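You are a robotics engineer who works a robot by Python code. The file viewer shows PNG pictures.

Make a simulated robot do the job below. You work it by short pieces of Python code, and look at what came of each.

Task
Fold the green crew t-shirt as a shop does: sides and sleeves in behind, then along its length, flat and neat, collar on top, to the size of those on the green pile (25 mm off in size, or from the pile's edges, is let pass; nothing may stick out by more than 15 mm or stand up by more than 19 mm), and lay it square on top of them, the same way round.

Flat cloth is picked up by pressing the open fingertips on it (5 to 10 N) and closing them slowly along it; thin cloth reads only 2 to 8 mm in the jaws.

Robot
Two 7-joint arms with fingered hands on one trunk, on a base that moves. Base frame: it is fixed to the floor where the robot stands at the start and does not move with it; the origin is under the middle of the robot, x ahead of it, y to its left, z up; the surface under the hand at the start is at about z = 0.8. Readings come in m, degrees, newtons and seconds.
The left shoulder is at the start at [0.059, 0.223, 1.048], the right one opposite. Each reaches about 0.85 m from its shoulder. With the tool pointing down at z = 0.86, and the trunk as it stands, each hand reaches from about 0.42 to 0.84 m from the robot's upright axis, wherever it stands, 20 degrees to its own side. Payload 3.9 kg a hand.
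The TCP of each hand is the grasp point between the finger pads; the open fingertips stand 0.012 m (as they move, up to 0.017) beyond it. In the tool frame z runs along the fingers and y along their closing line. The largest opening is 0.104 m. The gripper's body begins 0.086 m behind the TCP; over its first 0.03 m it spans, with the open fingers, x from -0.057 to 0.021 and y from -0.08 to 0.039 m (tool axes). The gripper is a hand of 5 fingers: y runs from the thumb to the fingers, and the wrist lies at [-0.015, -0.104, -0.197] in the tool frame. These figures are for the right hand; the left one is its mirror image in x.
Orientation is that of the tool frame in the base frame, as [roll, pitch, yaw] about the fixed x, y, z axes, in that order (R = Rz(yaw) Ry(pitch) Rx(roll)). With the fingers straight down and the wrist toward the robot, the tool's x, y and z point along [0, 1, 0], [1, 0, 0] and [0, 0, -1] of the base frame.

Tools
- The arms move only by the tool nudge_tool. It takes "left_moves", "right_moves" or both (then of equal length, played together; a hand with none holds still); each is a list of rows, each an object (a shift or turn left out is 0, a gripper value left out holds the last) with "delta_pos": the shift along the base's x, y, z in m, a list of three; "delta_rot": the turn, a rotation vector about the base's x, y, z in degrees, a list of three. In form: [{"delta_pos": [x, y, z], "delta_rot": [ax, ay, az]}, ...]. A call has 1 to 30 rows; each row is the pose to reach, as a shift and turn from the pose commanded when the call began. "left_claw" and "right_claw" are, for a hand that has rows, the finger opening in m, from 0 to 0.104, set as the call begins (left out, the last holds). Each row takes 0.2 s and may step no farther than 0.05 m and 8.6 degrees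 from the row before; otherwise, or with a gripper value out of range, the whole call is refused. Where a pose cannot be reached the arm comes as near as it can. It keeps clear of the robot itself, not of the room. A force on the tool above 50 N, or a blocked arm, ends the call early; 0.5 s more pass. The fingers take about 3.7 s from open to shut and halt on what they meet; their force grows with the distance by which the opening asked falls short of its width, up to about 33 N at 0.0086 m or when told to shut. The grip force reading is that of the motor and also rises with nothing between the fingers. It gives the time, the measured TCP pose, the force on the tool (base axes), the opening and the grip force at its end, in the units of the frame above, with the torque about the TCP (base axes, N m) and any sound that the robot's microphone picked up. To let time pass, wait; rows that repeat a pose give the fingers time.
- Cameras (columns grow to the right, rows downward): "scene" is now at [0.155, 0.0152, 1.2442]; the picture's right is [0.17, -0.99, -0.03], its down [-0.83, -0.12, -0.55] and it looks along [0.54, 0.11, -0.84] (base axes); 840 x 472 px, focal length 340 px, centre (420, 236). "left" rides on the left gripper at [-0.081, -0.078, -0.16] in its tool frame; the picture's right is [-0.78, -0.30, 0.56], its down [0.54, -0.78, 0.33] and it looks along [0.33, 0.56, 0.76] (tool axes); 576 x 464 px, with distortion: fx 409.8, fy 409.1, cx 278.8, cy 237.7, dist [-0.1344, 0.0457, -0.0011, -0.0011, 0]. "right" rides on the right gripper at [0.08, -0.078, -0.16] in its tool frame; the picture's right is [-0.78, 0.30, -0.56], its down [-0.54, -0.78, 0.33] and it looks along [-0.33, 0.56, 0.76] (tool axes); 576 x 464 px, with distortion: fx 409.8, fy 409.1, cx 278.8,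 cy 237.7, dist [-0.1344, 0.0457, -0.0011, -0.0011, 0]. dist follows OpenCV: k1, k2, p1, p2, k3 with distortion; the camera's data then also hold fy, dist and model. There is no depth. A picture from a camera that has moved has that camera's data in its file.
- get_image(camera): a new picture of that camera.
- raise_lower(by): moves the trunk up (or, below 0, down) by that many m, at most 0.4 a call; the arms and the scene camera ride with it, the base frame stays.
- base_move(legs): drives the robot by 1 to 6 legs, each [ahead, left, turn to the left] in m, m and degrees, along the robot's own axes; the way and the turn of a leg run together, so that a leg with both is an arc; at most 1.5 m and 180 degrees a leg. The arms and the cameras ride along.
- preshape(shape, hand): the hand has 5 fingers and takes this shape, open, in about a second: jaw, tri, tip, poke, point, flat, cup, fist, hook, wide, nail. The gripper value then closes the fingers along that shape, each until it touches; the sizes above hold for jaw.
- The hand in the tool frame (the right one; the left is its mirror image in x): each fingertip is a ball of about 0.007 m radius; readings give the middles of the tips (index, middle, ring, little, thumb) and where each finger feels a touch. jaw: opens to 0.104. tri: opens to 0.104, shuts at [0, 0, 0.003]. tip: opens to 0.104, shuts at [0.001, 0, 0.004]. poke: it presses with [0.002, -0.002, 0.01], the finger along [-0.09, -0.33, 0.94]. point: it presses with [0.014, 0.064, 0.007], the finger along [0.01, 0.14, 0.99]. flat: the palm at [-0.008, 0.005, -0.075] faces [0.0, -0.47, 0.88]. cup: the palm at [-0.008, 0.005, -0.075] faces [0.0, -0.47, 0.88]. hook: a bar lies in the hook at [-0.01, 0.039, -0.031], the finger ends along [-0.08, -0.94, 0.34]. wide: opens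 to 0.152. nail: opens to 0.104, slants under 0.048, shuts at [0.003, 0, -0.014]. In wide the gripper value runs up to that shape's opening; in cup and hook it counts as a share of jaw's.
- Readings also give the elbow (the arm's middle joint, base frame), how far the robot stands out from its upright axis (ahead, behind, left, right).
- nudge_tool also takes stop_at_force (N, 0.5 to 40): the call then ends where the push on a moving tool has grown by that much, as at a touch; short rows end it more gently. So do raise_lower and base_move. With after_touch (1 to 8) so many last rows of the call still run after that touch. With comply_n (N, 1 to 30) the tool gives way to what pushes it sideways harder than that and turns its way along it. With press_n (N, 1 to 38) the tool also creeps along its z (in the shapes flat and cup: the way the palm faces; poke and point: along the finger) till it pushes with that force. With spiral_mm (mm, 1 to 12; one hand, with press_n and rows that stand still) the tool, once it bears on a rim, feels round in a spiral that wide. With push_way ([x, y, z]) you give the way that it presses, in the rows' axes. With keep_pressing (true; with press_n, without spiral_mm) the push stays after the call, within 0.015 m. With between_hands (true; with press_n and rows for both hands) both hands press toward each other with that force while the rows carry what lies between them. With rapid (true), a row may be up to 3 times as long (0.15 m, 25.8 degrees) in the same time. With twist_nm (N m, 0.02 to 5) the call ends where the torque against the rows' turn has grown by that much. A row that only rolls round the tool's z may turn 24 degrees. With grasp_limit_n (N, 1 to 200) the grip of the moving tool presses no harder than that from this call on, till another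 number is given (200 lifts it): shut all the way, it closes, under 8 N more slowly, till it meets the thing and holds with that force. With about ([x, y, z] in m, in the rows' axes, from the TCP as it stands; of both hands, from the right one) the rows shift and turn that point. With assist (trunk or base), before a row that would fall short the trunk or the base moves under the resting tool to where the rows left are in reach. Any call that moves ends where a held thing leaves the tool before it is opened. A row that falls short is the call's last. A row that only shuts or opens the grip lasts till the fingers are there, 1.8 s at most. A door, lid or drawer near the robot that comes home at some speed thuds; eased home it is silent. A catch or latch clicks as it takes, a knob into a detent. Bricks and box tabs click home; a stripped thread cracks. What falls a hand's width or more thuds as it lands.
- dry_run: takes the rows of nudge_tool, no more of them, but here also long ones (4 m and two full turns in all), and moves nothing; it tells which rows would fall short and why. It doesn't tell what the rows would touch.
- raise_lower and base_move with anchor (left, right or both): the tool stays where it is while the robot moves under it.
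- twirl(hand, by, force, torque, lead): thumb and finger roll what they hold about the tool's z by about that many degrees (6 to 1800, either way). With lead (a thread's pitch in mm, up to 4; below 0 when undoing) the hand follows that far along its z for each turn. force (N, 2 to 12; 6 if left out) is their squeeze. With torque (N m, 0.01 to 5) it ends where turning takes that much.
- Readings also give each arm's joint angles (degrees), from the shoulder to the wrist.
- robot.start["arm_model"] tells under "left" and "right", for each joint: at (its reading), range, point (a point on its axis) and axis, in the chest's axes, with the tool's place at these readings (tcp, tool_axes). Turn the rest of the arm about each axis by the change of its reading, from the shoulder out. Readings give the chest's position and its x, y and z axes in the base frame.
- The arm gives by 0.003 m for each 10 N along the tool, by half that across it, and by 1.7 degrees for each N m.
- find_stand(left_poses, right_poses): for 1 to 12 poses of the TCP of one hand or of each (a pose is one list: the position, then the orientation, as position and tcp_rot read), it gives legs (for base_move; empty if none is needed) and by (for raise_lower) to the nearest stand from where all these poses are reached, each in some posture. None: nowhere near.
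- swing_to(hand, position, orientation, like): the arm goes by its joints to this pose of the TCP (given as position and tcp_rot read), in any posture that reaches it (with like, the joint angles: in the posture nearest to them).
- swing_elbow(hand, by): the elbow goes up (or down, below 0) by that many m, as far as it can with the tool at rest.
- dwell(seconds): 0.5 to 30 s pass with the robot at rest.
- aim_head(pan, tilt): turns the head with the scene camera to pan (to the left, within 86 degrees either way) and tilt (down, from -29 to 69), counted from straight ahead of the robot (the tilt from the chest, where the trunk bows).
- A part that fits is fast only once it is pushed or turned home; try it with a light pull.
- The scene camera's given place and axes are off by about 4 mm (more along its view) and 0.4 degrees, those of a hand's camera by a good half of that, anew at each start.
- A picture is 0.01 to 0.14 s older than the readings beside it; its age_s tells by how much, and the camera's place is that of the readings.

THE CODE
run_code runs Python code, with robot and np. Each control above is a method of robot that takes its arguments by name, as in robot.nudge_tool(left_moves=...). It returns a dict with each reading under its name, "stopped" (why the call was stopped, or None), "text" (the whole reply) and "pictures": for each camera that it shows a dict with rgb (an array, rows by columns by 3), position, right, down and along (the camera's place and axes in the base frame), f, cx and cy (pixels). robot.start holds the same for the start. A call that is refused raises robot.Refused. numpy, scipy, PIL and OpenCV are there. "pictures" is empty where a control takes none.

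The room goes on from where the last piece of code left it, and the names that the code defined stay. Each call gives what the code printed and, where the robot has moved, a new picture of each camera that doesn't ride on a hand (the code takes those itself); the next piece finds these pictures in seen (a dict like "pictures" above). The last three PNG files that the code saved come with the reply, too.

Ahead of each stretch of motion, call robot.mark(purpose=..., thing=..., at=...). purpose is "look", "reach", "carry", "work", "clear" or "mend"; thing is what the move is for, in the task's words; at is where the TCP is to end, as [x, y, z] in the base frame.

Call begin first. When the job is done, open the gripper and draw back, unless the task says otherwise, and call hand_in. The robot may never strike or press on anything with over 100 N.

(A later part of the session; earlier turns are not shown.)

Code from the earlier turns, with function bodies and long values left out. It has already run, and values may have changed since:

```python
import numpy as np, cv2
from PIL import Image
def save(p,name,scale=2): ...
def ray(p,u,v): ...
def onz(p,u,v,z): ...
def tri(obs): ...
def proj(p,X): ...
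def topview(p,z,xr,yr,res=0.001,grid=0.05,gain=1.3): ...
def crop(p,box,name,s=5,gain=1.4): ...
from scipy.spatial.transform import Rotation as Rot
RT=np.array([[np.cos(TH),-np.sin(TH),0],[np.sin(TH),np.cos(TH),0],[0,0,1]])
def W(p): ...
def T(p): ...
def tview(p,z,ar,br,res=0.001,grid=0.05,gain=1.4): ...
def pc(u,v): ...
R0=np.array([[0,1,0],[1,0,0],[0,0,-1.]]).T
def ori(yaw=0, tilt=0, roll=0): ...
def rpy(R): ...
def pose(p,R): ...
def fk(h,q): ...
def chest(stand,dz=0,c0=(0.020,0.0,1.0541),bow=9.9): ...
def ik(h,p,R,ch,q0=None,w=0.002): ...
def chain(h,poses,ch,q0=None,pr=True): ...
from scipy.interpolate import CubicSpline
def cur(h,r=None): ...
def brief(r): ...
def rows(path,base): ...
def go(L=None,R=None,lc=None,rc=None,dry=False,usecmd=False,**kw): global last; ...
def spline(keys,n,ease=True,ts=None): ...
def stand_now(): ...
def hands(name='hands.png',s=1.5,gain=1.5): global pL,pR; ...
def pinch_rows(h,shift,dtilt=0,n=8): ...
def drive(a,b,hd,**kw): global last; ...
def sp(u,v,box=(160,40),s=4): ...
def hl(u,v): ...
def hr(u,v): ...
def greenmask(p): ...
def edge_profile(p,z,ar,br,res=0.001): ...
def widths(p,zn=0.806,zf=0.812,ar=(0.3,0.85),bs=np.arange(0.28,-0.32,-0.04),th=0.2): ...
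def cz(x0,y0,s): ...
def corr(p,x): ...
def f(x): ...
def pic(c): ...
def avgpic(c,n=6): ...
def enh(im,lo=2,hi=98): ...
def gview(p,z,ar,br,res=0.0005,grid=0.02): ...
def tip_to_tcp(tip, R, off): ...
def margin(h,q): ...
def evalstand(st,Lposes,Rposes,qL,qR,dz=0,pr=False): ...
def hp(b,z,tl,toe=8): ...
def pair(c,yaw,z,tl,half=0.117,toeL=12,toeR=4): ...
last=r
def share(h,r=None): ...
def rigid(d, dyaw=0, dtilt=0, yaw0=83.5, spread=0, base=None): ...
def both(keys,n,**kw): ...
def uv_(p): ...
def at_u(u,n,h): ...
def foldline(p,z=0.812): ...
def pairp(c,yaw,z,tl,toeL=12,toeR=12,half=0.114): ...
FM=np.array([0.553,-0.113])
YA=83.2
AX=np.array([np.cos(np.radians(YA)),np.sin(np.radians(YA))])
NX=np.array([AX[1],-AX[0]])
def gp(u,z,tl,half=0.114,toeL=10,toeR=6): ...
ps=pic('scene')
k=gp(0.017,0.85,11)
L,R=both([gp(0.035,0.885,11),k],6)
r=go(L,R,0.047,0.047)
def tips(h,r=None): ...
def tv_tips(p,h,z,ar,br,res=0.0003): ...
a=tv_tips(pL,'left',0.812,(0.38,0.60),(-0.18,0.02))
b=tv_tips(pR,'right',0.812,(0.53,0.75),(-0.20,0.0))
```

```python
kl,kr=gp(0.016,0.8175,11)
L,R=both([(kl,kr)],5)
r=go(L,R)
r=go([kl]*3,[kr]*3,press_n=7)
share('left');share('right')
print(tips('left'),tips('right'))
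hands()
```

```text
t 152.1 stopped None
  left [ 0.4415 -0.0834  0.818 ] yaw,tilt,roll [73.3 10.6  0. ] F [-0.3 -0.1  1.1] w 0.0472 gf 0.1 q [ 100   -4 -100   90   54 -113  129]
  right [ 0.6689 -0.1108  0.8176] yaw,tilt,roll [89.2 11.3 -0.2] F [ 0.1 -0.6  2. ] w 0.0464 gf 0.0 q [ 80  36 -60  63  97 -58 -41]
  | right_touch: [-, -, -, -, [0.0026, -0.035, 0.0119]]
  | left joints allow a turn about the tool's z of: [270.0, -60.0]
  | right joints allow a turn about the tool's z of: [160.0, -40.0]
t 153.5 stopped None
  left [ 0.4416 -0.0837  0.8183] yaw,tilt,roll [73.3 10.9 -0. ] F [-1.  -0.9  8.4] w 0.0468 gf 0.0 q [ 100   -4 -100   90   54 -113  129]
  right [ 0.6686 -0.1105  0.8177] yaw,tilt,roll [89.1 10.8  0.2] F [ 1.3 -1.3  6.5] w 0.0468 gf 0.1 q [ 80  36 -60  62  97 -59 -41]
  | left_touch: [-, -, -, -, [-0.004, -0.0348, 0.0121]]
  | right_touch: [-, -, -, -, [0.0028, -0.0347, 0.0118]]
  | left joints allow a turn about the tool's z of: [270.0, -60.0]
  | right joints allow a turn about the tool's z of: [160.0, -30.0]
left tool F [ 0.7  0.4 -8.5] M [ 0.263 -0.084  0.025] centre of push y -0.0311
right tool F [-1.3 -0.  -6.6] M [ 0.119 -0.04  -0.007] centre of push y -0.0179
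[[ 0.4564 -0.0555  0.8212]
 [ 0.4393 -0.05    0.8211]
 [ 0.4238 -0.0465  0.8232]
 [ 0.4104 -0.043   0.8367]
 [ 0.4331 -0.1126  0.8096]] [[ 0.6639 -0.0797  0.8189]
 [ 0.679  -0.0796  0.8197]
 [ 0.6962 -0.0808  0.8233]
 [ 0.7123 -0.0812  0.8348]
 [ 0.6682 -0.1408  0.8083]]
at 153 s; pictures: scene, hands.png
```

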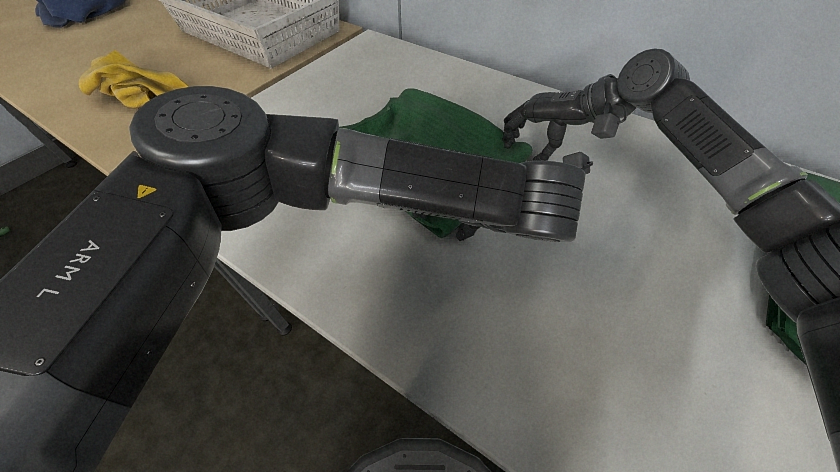

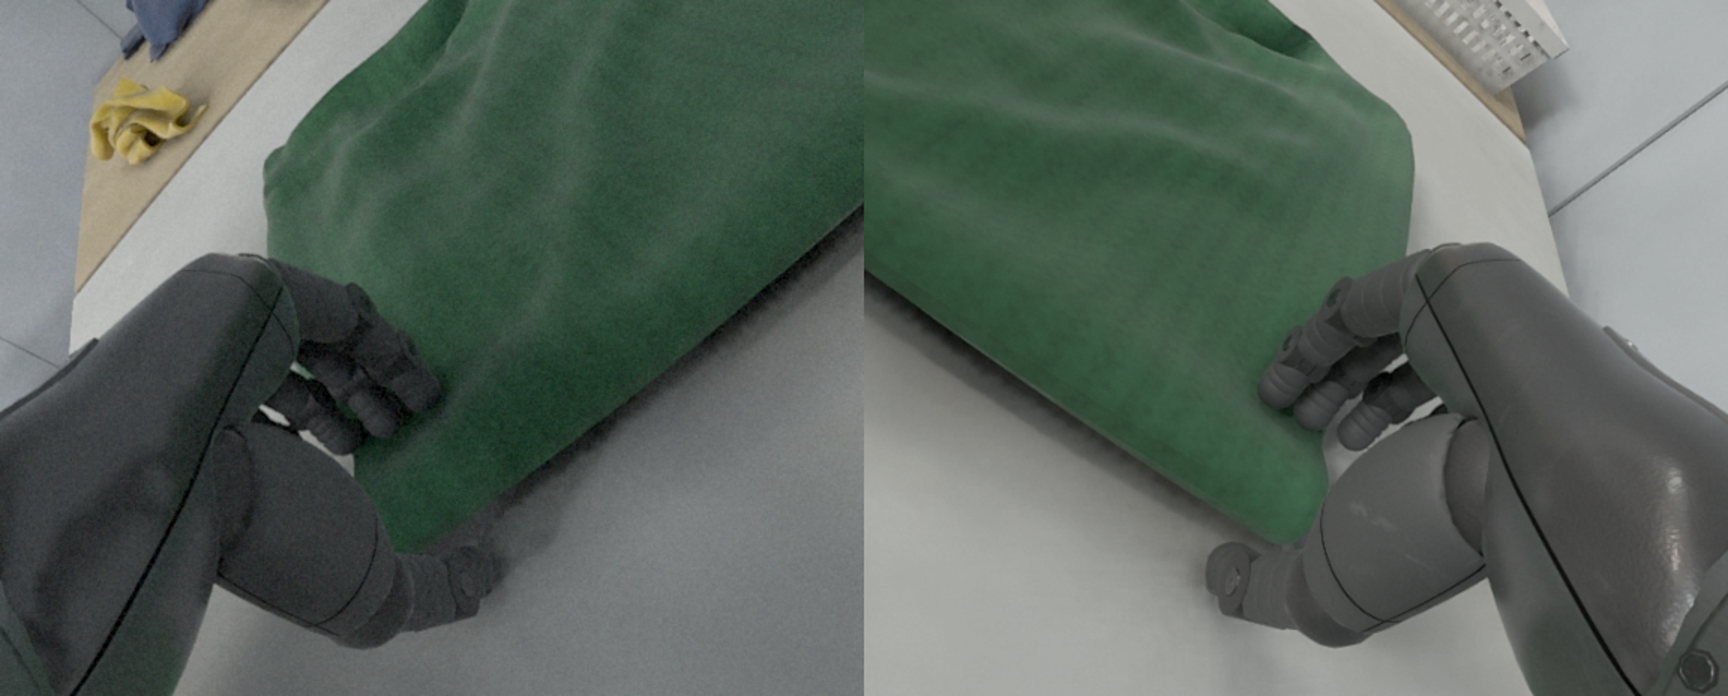

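```python
def close_rows(h,yaw,n=10):
    p,R=cur(h); out=[]; d=np.array([np.cos(np.radians(yaw)),np.sin(np.radians(yaw)),0])
    tl=[9.5,10,11,13,15,18,20,22,22,22]
    for i in range(n):
        f=min(1,(i+1)/8.3)
        dz=-0.0008-0.0022*max(0,(i-4)/4 if i<8 else 1)
        out.append((p+d*0.020*f+[0,0,dz],ori(yaw,tl[i])))
    return out
L=close_rows('left',73.2);R=close_rows('right',89.2)
r=go(L,R,0.0,0.0,press_n=7)
share('left');share('right')
print(tips('left'),tips('right'))
hands()
```

```text
t 156.0 stopped None
  left [ 0.4476 -0.0649  0.8177] yaw,tilt,roll [73.3 22.5 -0.1] F [ 0.4 -1.3  6.6] w 0.0 gf 33.2 q [ 100   -7 -106   89   48 -116  130]
  right [ 0.6679 -0.0915  0.8185] yaw,tilt,roll [89.3 22.3 -0.1] F [-0.2 -0.1  6.7] w 0.0 gf 33.2 q [ 73  36 -54  63 103 -52 -49]
  | left joints allow a turn about the tool's z of: [280.0, -50.0]
  | right joints allow a turn about the tool's z of: [170.0, -40.0]
left tool F [-0.7  1.5 -6.5] M [-0.051 -0.001 -0.011] centre of push y 0.0078
right tool F [ 0.2  2.5 -6.2] M [-0.053  0.018 -0.014] centre of push y 0.0085
[[ 0.4553 -0.06    0.8145]
 [ 0.4401 -0.0571  0.815 ]
 [ 0.4224 -0.0573  0.8167]
 [ 0.4068 -0.0553  0.83  ]
 [ 0.4453 -0.0751  0.8105]] [[ 0.6619 -0.0858  0.8154]
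 [ 0.6818 -0.0859  0.8167]
 [ 0.6953 -0.0918  0.8183]
 [ 0.7111 -0.0944  0.8305]
 [ 0.6667 -0.1048  0.8091]]
at 157 s; pictures: scene, hands.png
```

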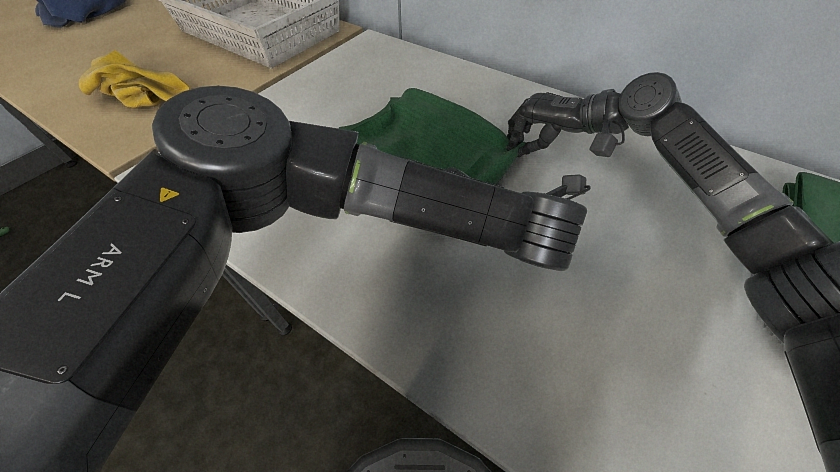

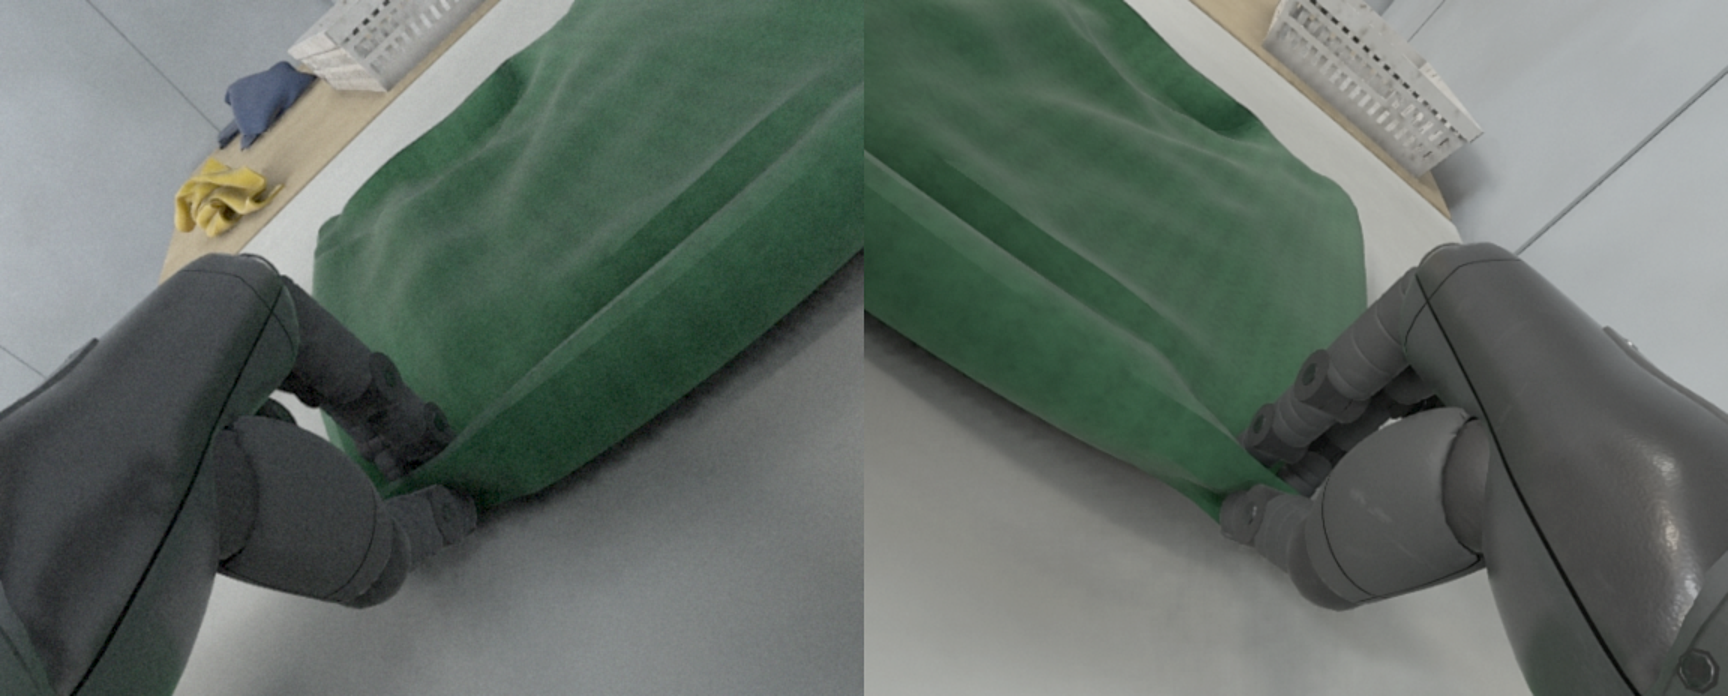

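```python
HF=0.111
k1=gp(0.048,0.90,21,HF); k2=gp(0.052,0.97,18,HF); k3=gp(0.045,1.05,16,HF)
robot.mark(purpose="carry",thing="folded green t-shirt",at=[float(x) for x in W([0.81,-0.768,0.885])])
L,R=both([k1,k2,k3],14)
go(L,R,dry=True)
r=go(L,R)
hands()
```

```text
every row is in reach
left fingertips at the last pose, as now bent (base frame): [[0.458, 0.035, 1.044], [0.442, 0.036, 1.044], [0.423, 0.033, 1.046], [0.409, 0.033, 1.059], [0.451, 0.018, 1.041]]
right fingertips at the last pose, as now bent (base frame): [[0.666, 0.049, 1.044], [0.684, 0.051, 1.043], [0.699, 0.05, 1.047], [0.715, 0.051, 1.059], [0.674, 0.031, 1.04]]
t 159.8 stopped None
  left [ 0.4485 -0.0554  1.0471] yaw,tilt,roll [73.  16.   0.3] F [ 0.1  0.1 -0.6] w 0.0 gf 33.3 q [ 131   -2  -96   83   74 -114  113]
  right [ 0.6691 -0.0821  1.047 ] yaw,tilt,roll [89.  15.9 -0.1] F [-0.3 -0.7 -0.6] w 0.0 gf 33.2 q [103  29 -57  52  98 -74 -34]
  | left joints allow a turn about the tool's z of: [190.0, -30.0]
  | right joints allow a turn about the tool's z of: [140.0, -20.0]
at 160 s; pictures: scene, hands.png
```

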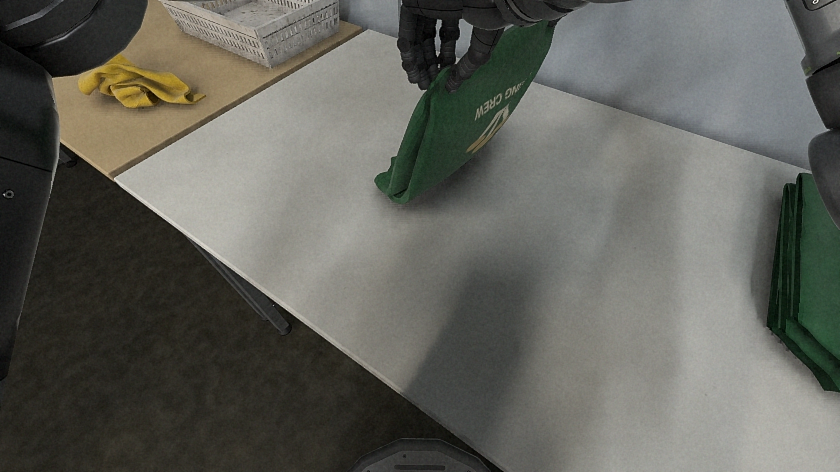

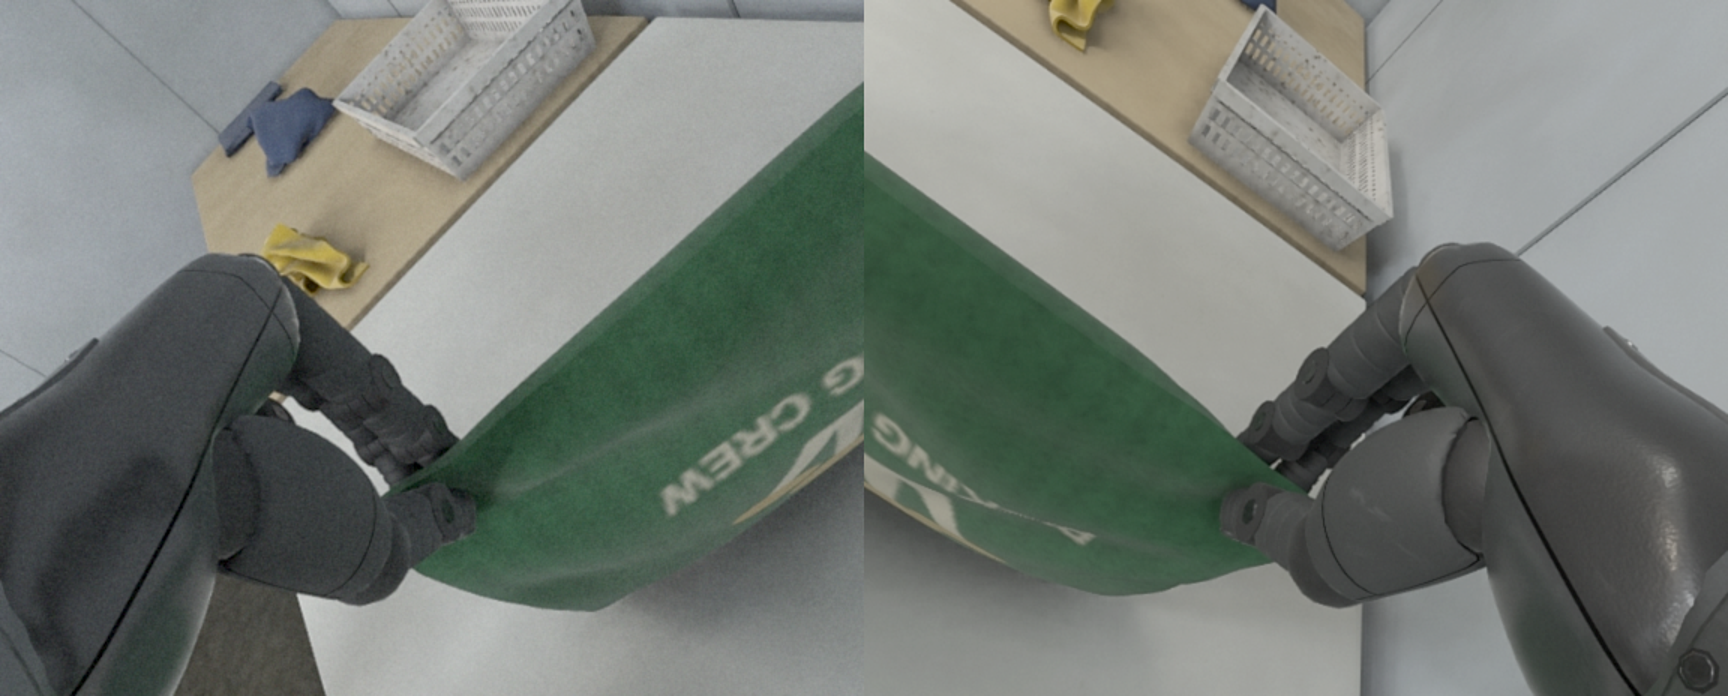

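```python
ps=avgpic('scene',5)
crop(ps,(340,0,600,230),'c.png',5,1.9)
```

```text
at 160 s; pictures: c.png
```

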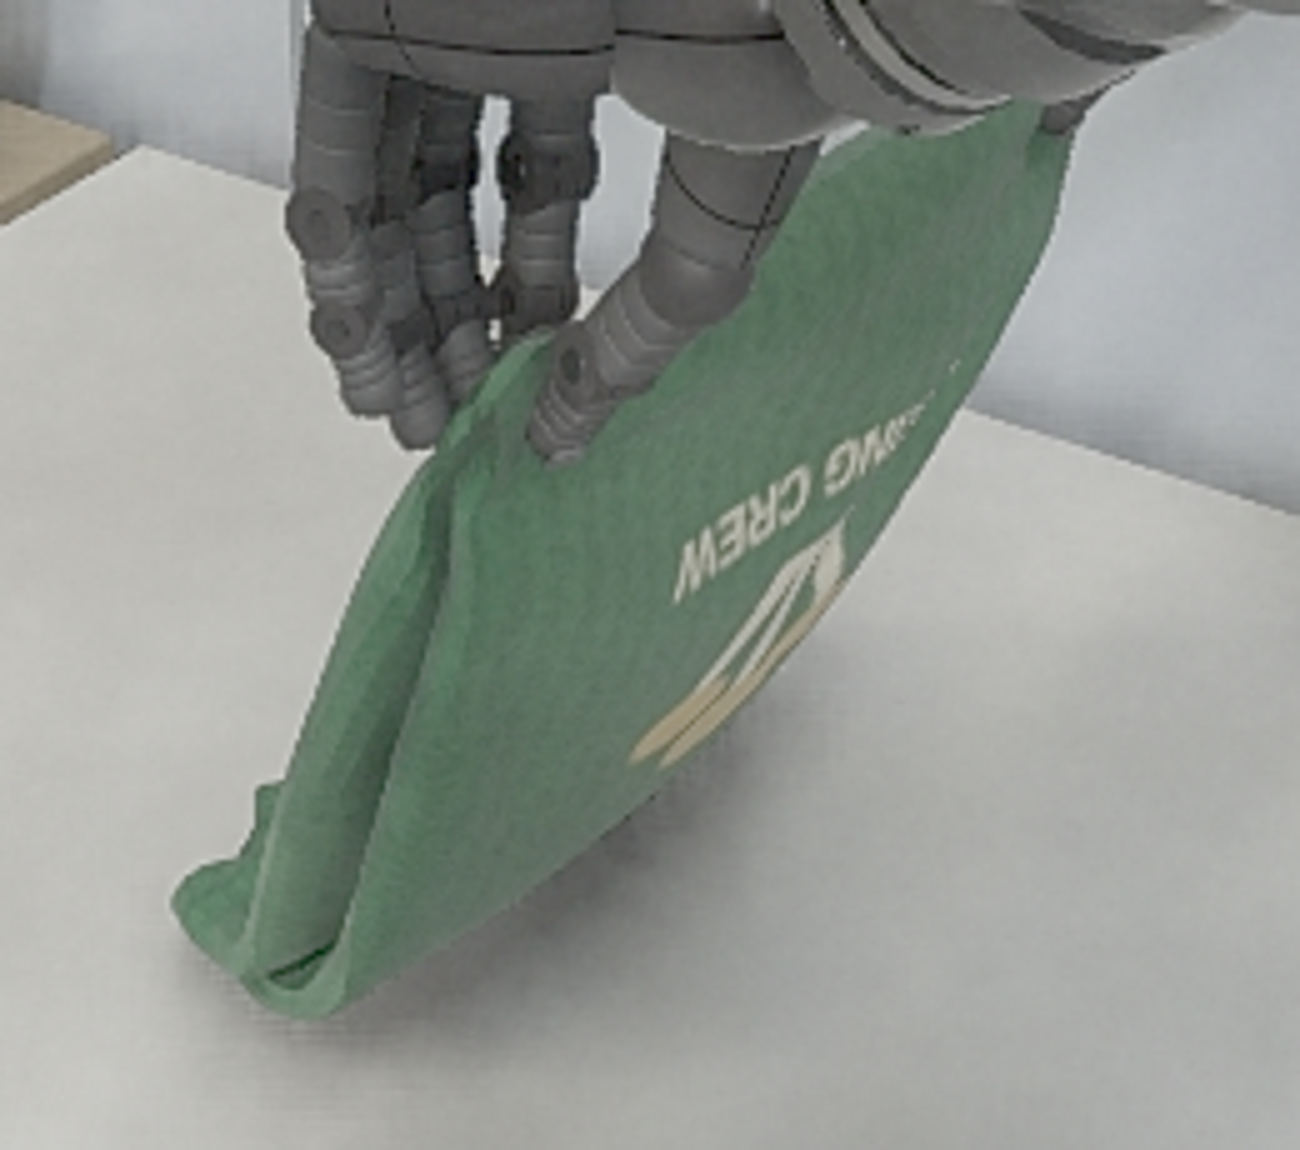

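```python
ks=[gp(0.04,1.11,16,HF),pairp((0.535,-0.088),78,1.168,18,11,8,HF),pairp((0.455,-0.112),59,1.203,20,12,10,HF),pairp((0.36,-0.13),37,1.215,22,12,10,HF)]
L,R=both(ks,24)
d=go(L,R,dry=True)
print([round(float(np.linalg.norm(l[0]-r_[0])),4) for l,r_ in zip(L,R)])
print([np.round(0.5*(l[0]+r_[0]),3) for l,r_ in zip(L,R)][::3])
```

```text
every row is in reach
left fingertips at the last pose, as now bent (base frame): [[0.305, 0.013, 1.212], [0.294, 0.025, 1.213], [0.279, 0.037, 1.217], [0.269, 0.046, 1.23], [0.288, 0.008, 1.208]]
right fingertips at the last pose, as now bent (base frame): [[0.458, -0.127, 1.211], [0.472, -0.137, 1.212], [0.483, -0.149, 1.216], [0.494, -0.159, 1.229], [0.452, -0.144, 1.207]]
[0.2223, 0.2223, 0.222, 0.2211, 0.2194, 0.2173, 0.2151, 0.2131, 0.2116, 0.2104, 0.2098, 0.2097, 0.2101, 0.2109, 0.2119, 0.213, 0.2141, 0.2152, 0.2163, 0.2175, 0.2187, 0.2199, 0.221, 0.222]
[array([ 0.559, -0.069,  1.061]), array([ 0.557, -0.074,  1.113]), array([ 0.54 , -0.087,  1.16 ]), array([ 0.509, -0.101,  1.188]), array([ 0.471, -0.111,  1.2  ]), array([ 0.433, -0.118,  1.206]), array([ 0.399, -0.124,  1.21 ]), array([ 0.373, -0.128,  1.213])]
at 160 s; pictures: scene
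```

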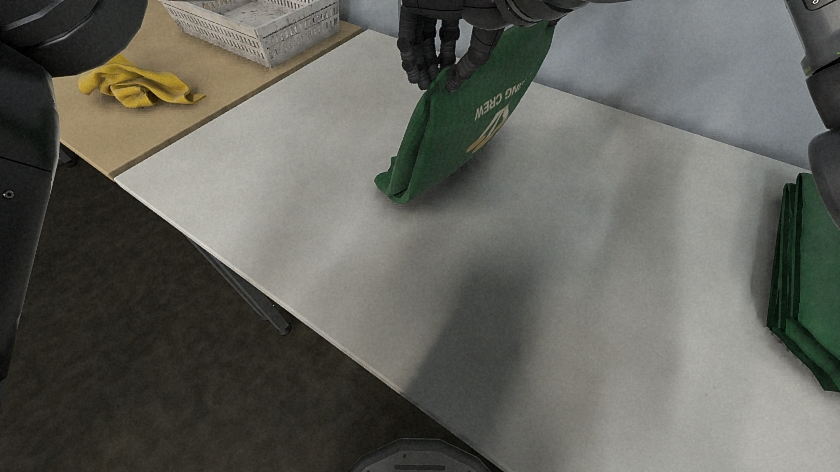

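```python
def pairpath(keys,n,ease=True):
    # keys: (a,b,z,yaw,tilt,toeL,toeR,half)
    K=np.array(keys,float)
    d=np.linalg.norm(np.diff(K[:,:3],axis=0),axis=1)+0.15*np.radians(np.abs(np.diff(K[:,3])))+0.1*np.radians(np.abs(np.diff(K[:,4])))+1e-6
    ts=np.r_[0,np.cumsum(d)]/d.sum(); cs=CubicSpline(ts,K,bc_type='natural')
    u=np.arange(1,n+1)/n
    if ease: u=0.5*u+0.5*(3*u*u-2*u**3)
    P=[pairp(k[:2],k[3],k[2],k[4],k[5],k[6],k[7]) for k in cs(u)]
    return [p[0] for p in P],[p[1] for p in P]
def pairnow():
    (pl,Rl),(pr,Rr)=cur('left'),cur('right'); m=0.5*(pl+pr); n=pr-pl
    yaw=np.degrees(np.arctan2(n[0],-n[1])); out=[]
    for Rh in (Rl,Rr):
        M=Rot.from_euler('z',-yaw,degrees=True).as_matrix()@RT.T@Rh@R0.T
        out.append(Rot.from_matrix(M).as_euler('YZX',degrees=True))
    return (m[0],m[1],m[2],yaw,-(out[0][0]+out[1][0])/2,-out[0][1],out[1][1],np.linalg.norm(n)/2)
k0=pairnow(); print(np.round(k0,3))
L,R=pairpath([k0,(0.557,-0.074,1.11,83,16,10,6,HF),(0.535,-0.088,1.168,78,18,11,8,HF),(0.455,-0.112,1.203,59,20,12,10,HF),(0.36,-0.13,1.215,37,22,12,10,HF)],24)
d=go(L,R,dry=True)
if 'every row is in reach' in d['text']:
    r=go(L,R)
    hands()
    ps=avgpic('scene',4); crop(ps,(220,0,660,330),'c.png',3,1.9)
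```

```text
[ 0.559 -0.069  1.047 83.096 16.109  9.688  5.704  0.111]
every row is in reach
left fingertips at the last pose, as now bent (base frame): [[0.305, 0.013, 1.212], [0.294, 0.025, 1.213], [0.279, 0.037, 1.217], [0.269, 0.046, 1.23], [0.288, 0.008, 1.208]]
right fingertips at the last pose, as now bent (base frame): [[0.458, -0.127, 1.211], [0.472, -0.137, 1.212], [0.483, -0.149, 1.216], [0.494, -0.159, 1.229], [0.452, -0.144, 1.207]]
t 166.1 stopped None
  left [ 0.293  -0.04    1.2144] yaw,tilt,roll [24.2 21.4  4.3] F [ 0.3 -0.2 -0.6] w 0.0 gf 32.9 q [151  35 -79 113  88 -94  70]
  right [ 0.4266 -0.2176  1.2145] yaw,tilt,roll [47.8 21.5 -3.8] F [-0.1  0.5  0. ] w 0.0 gf 33.4 q [ 134   44  -60  116   84 -100   56]
  | left joints allow a turn about the tool's z of: [160.0, -80.0]
  | right joints allow a turn about the tool's z of: [90.0, -150.0]
at 167 s; pictures: scene, hands.png, c.png
```

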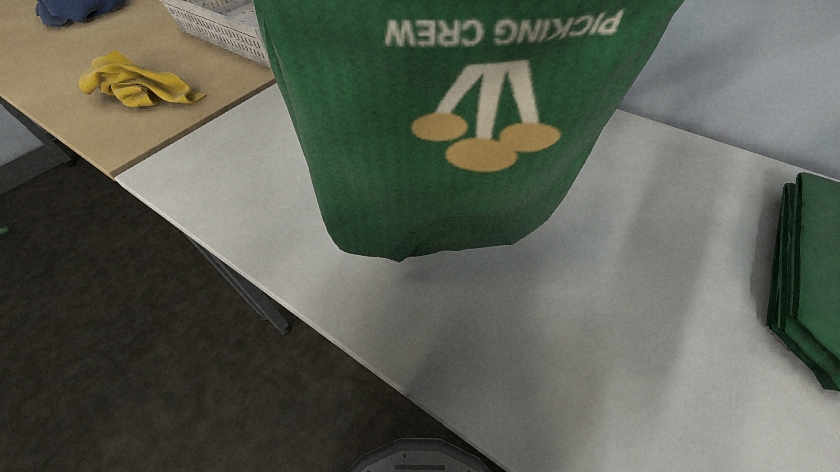

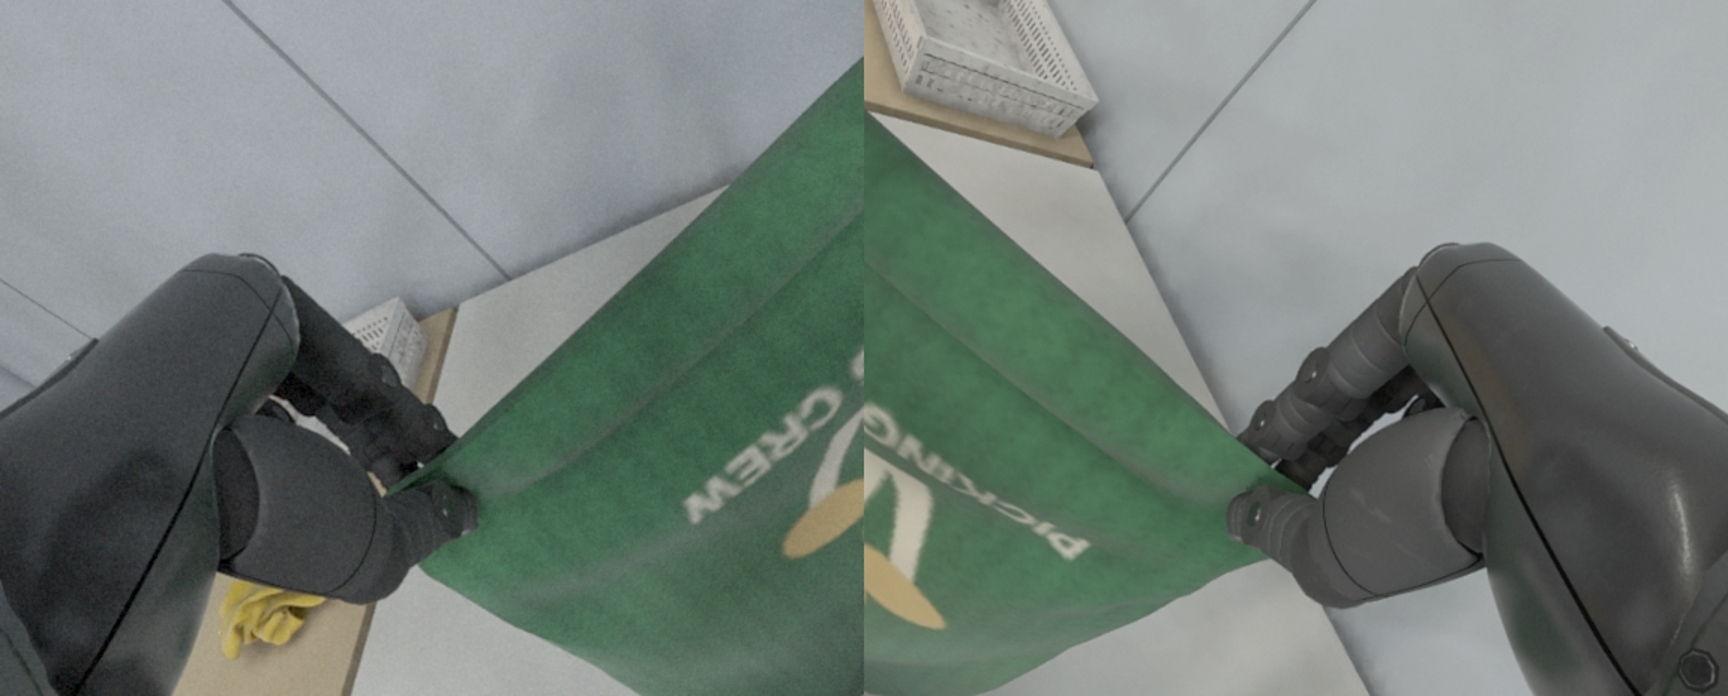

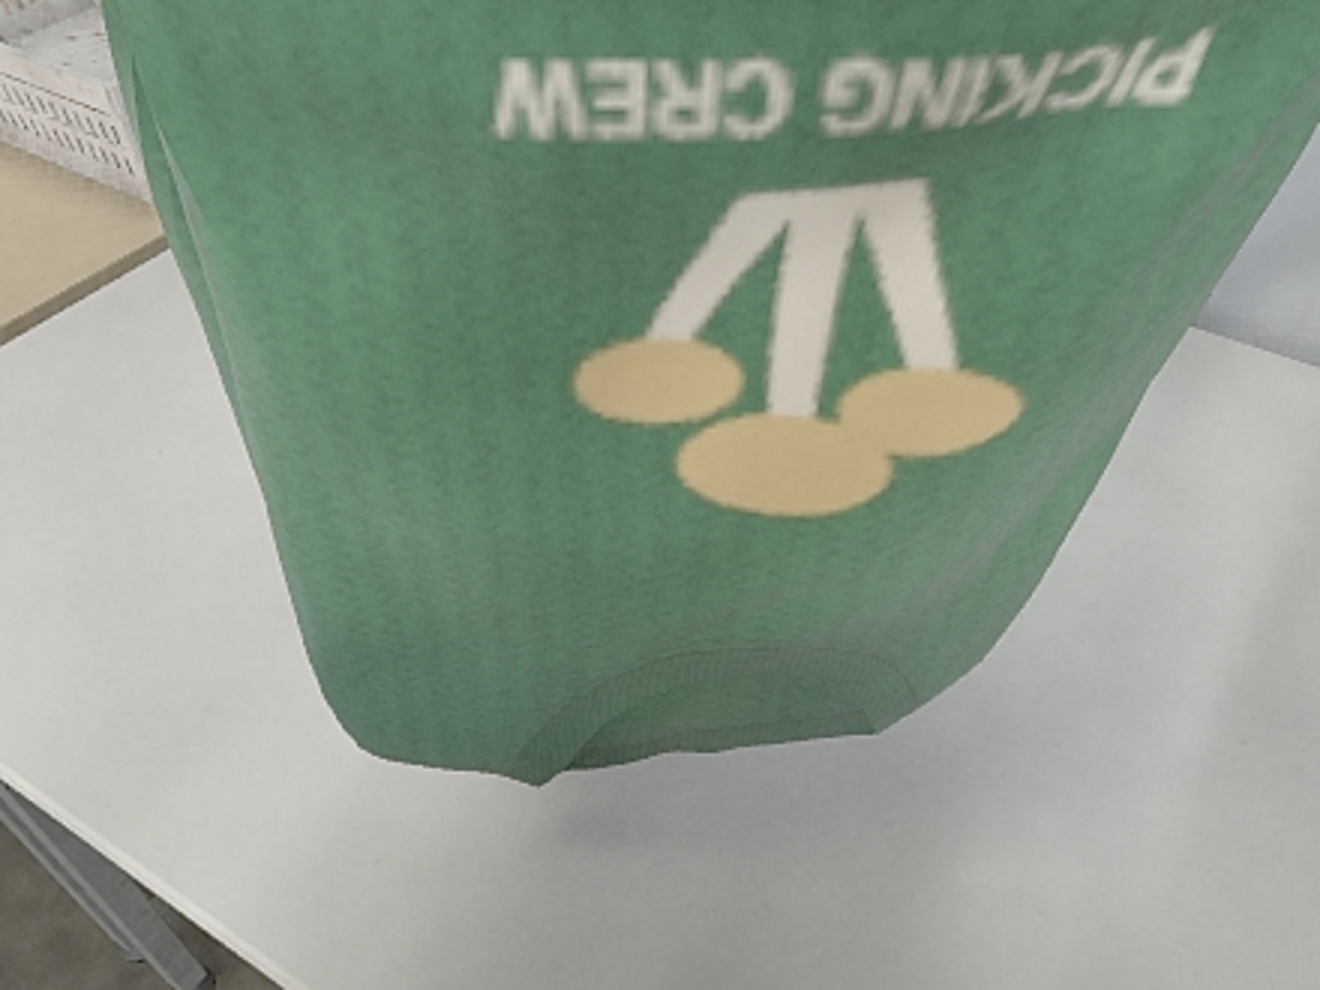

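```python
def onplane(p,u,v,p0,n):
    o,d=ray(p,u,v); o=T(o); d=T(d); t=((np.array(p0)-o)@n)/(d@n); return o+t*d
k=pairnow(); print(np.round(k,3))
n=np.array([np.cos(np.radians(k[3])),np.sin(np.radians(k[3])),0]); e=np.array([n[1],-n[0],0])
m=np.array(k[:3])
for off in (-0.02,0,0.02):
    print('off',off)
    for nm,(u,v) in dict(tipL=(540,785),tipR=(876,733),shL=(362,747),shR=(982,660),eL=(265,490),eR=(1150,385),eL2=(130,130),eR2=(1300,150)).items():
        X=onplane(ps,220+u/3,v/3,m+off*n,n); print('  ',nm,'side %.3f z %.3f'%((X-m)@e,X[2]))
print(stand_now())
```

```text
[ 0.36  -0.129  1.214 36.954 21.872 11.834 10.065  0.111]
off -0.02
   tipL side -0.064 z 0.875
   tipR side 0.072 z 0.906
   shL side -0.133 z 0.907
   shR side 0.102 z 0.951
   eL side -0.136 z 1.040
   eR side 0.112 z 1.070
   eL2 side -0.139 z 1.140
   eR2 side 0.118 z 1.132
off 0
   tipL side -0.065 z 0.843
   tipR side 0.083 z 0.876
   shL side -0.140 z 0.878
   shR side 0.115 z 0.926
   eL side -0.144 z 1.023
   eR side 0.126 z 1.055
   eL2 side -0.147 z 1.131
   eR2 side 0.133 z 1.122
off 0.02
   tipL side -0.067 z 0.811
   tipR side 0.093 z 0.847
   shL side -0.147 z 0.849
   shR side 0.128 z 0.900
   eL side -0.152 z 1.005
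   eR side 0.139 z 1.040
   eL2 side -0.155 z 1.122
   eR2 side 0.147 z 1.113
(np.float64(0.0009102170297125898), np.float64(-0.331441294206016), 33.8)
at 167 s; pictures: none, as the robot has not moved
```

```python
r=drive(0.085,-0.585,-3)
k=pairnow(); print(np.round(k,3))
ps=avgpic('scene',4); crop(ps,(200,0,680,400),'c.png',3,1.9)
hands()
```

```text
leg [0.01397549053148437, -0.2714267720911825, -36.8]
t 169.8 stopped None
  left [ 0.4929 -0.5266  1.2151] yaw,tilt,roll [-12.6  21.3   4.6] F [ 0.2 -0.2 -0.6] w 0.0 gf 33.1 q [151  35 -79 113  88 -94  70]
  right [ 0.4939 -0.7494  1.2142] yaw,tilt,roll [10.9 21.6 -3.7] F [-0.2  0.1 -0.2] w 0.0 gf 33.3 q [ 134   45  -60  116   84 -100   56]
stand (np.float64(0.08371670643815961), np.float64(-0.5873912606288478), -2.700000000000001)
[ 0.493 -0.638  1.215  0.273 21.869 11.961  9.918  0.111]
at 171 s; pictures: scene, c.png, hands.png
```

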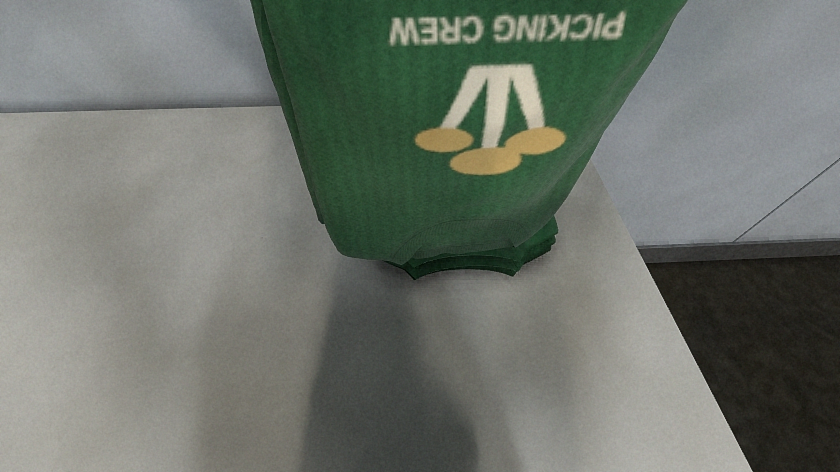

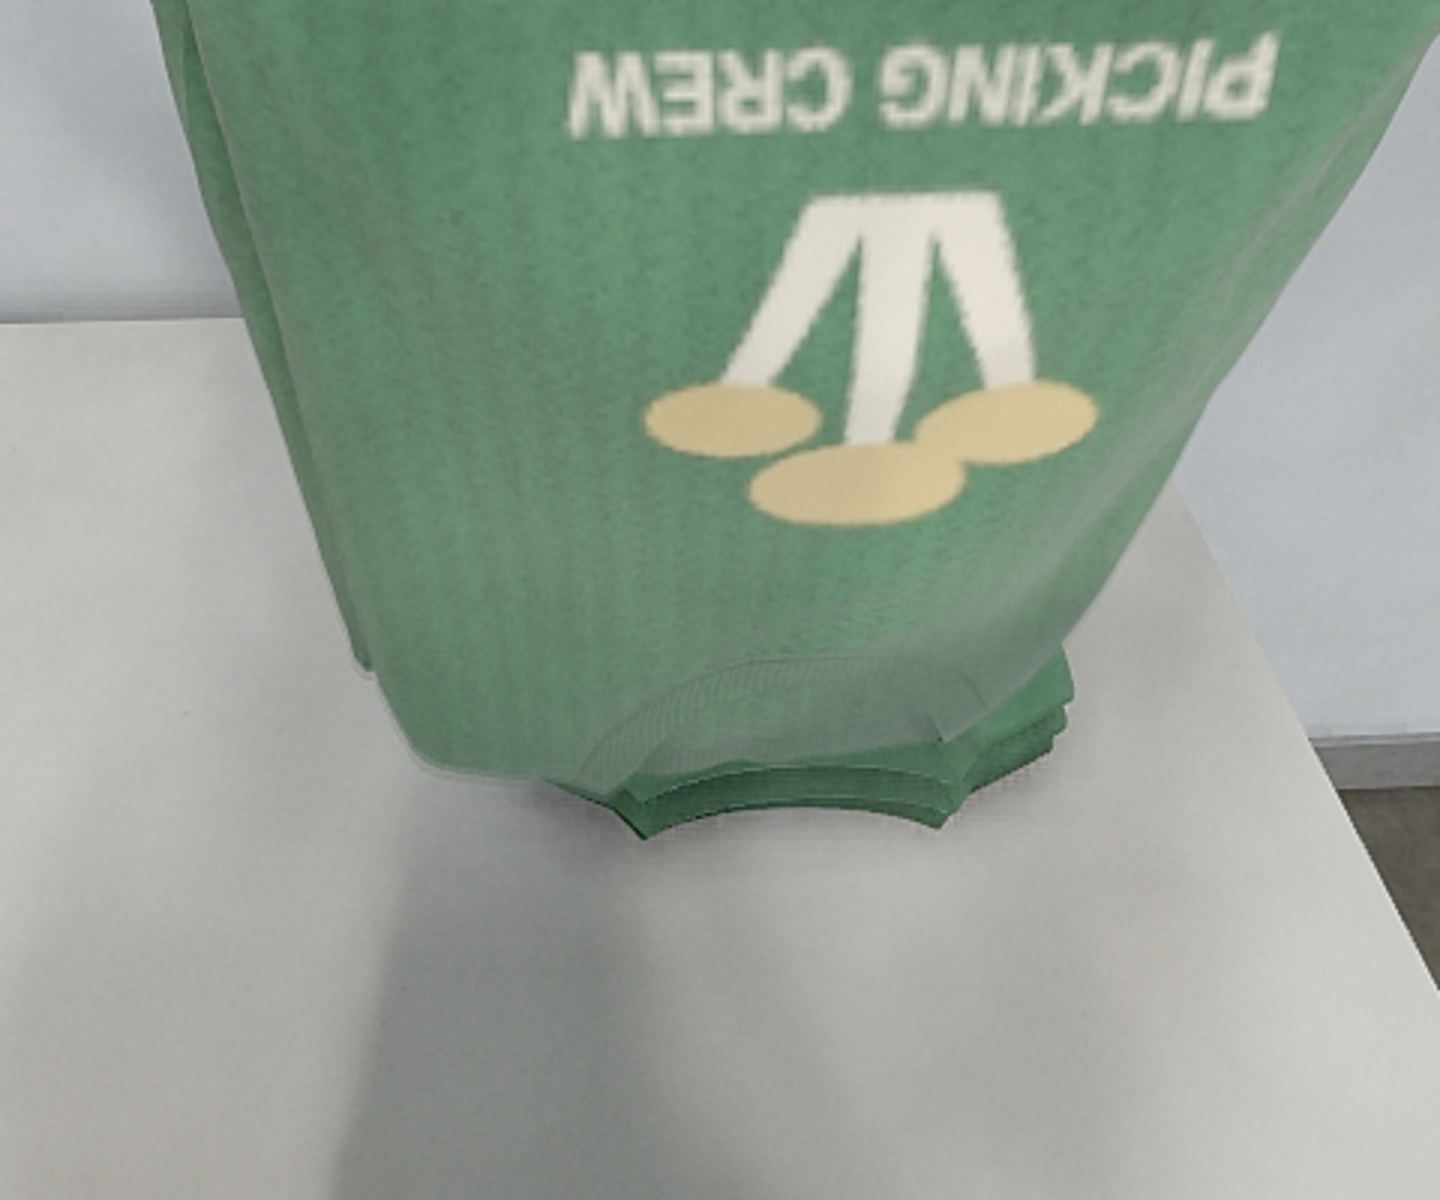

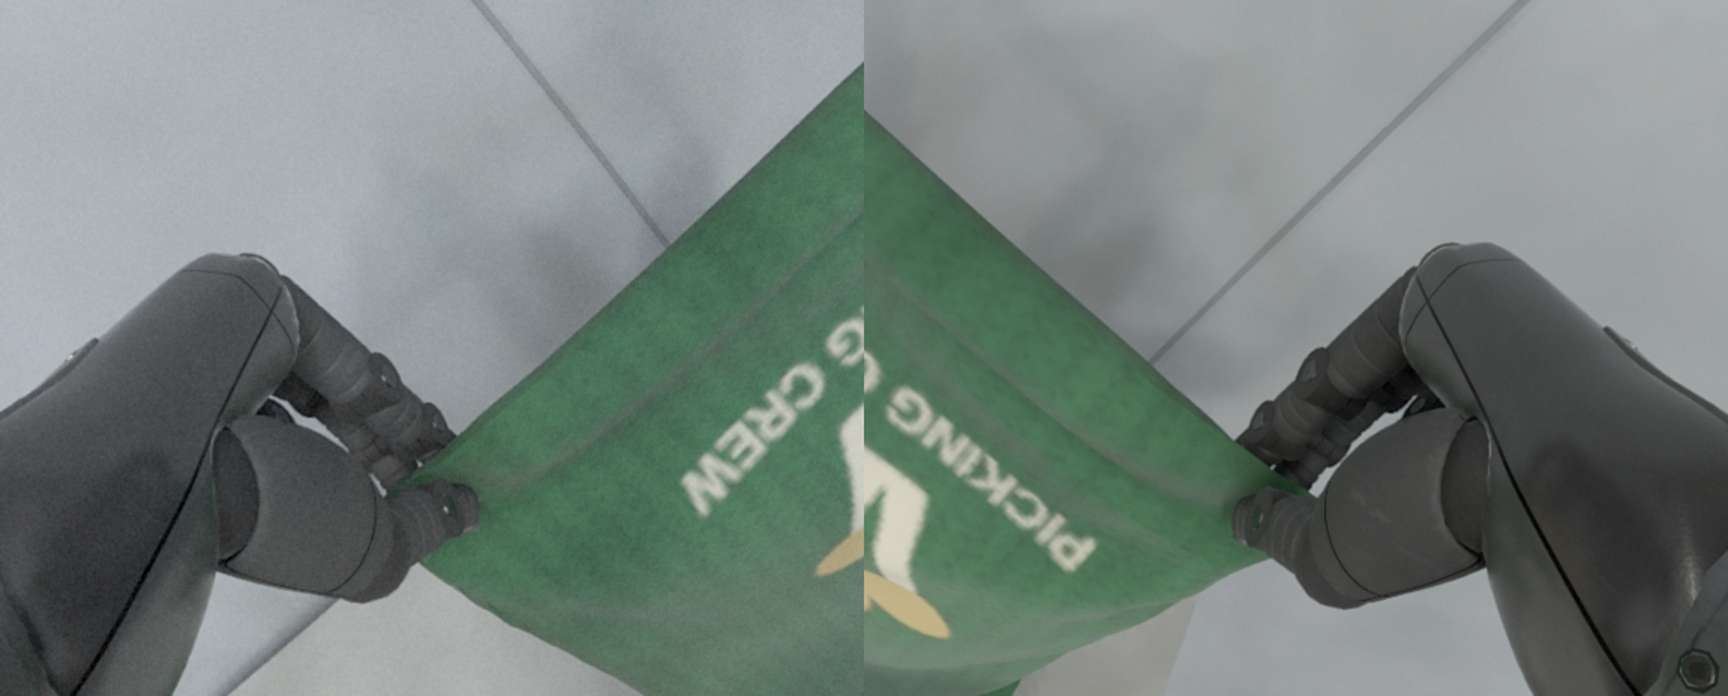

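```python
import time
time.sleep(2.0)
ps=avgpic('scene',5); crop(ps,(290,160,590,310),'c.png',5,2.0)
print(T(ps['position']))
```

```text
[ 0.2422 -0.5887  1.2419]
at 171 s; pictures: c.png
```

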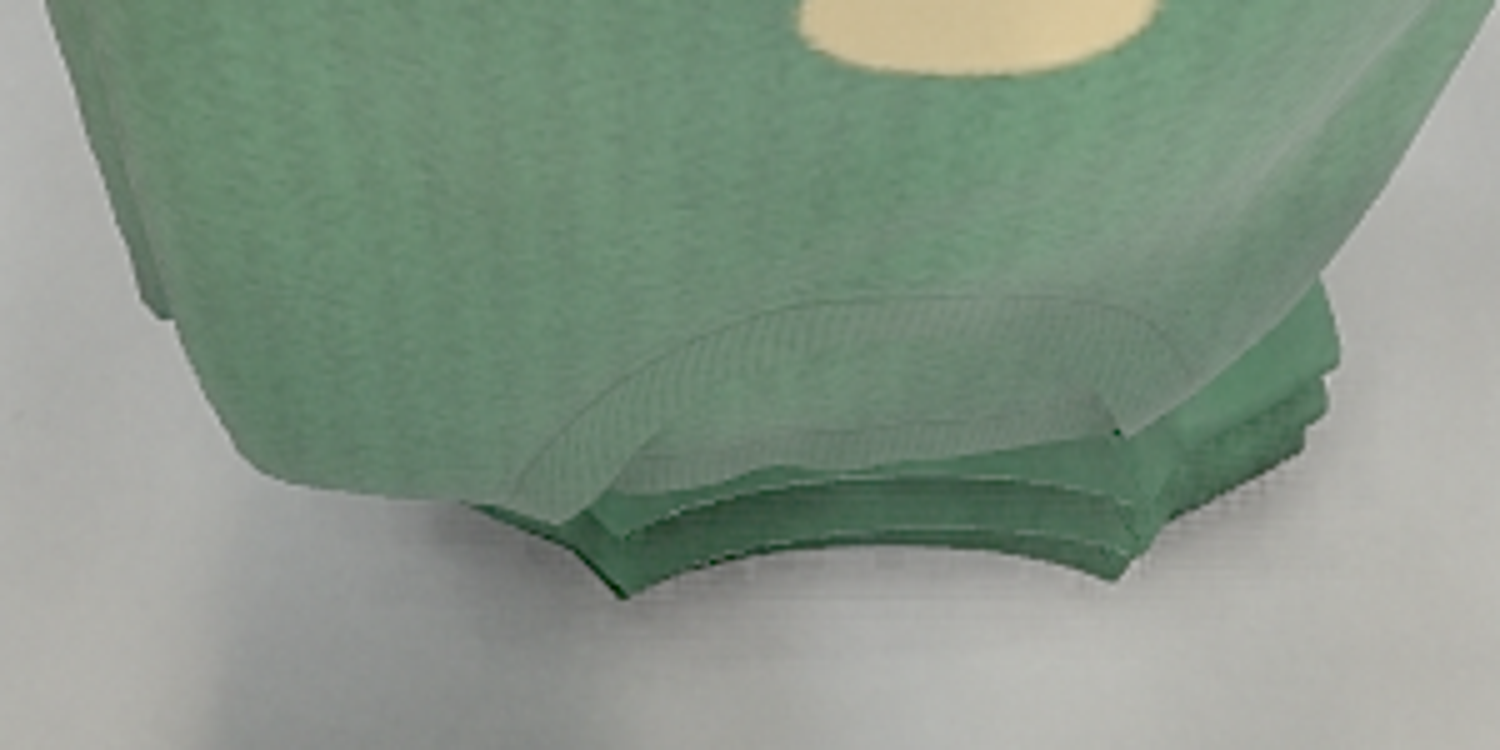

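```python
def sc(u,v,z,x0=290,y0=160,s=5): return T(onz(ps,x0+u/s-0.4,y0+v/s-0.4,z))
for nm,(u,v),zs in [('top tipL',(622,540),(0.84,0.85)),('top tipR',(1148,508),(0.84,0.85)),('bot tipL',(625,600),(0.805,0.815)),('bot tipR',(1115,582),(0.805,0.815)),('top shR',(1340,365),(0.84,0.85)),('mid shR',(1328,410),(0.825,0.835)),('bot shR',(1305,448),(0.805,0.815)),('neck',(900,478),(0.84,0.85)),
   ('my tipL',(560,523),(0.87,0.885)),('my tipR',(1125,437),(0.87,0.885)),('my shL',(255,470),(0.89,0.905,0.92)),('hem L',(155,318),(0.88,0.90,0.92)),('my shR',(1320,275),(0.89,0.905,0.92))]:
    print(nm,[np.round(sc(u,v,z),3) for z in zs])
```

```text
top tipL [array([ 0.485, -0.59 ,  0.84 ]), array([ 0.479, -0.59 ,  0.85 ])]
top tipR [array([ 0.49 , -0.737,  0.84 ]), array([ 0.484, -0.733,  0.85 ])]
bot tipL [array([ 0.485, -0.591,  0.805]), array([ 0.48 , -0.591,  0.815])]
bot tipR [array([ 0.486, -0.735,  0.805]), array([ 0.481, -0.731,  0.815])]
top shR [array([ 0.537, -0.804,  0.84 ]), array([ 0.53 , -0.799,  0.85 ])]
mid shR [array([ 0.532, -0.804,  0.825]), array([ 0.525, -0.798,  0.835])]
bot shR [array([ 0.532, -0.803,  0.805]), array([ 0.525, -0.798,  0.815])]
neck [array([ 0.502, -0.669,  0.84 ]), array([ 0.496, -0.667,  0.85 ])]
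my tipL [array([ 0.472, -0.574,  0.87 ]), array([ 0.463, -0.575,  0.885])]
my tipR [array([ 0.494, -0.724,  0.87 ]), array([ 0.484, -0.719,  0.885])]
my shL [array([ 0.478, -0.5  ,  0.89 ]), array([ 0.468, -0.504,  0.905]), array([ 0.458, -0.507,  0.92 ])]
hem L [array([ 0.535, -0.465,  0.88 ]), array([ 0.519, -0.472,  0.9  ]), array([ 0.502, -0.479,  0.92 ])]
my shR [array([ 0.531, -0.78 ,  0.89 ]), array([ 0.519, -0.772,  0.905]), array([ 0.506, -0.764,  0.92 ])]
at 171 s; pictures: none, as the robot has not moved
```

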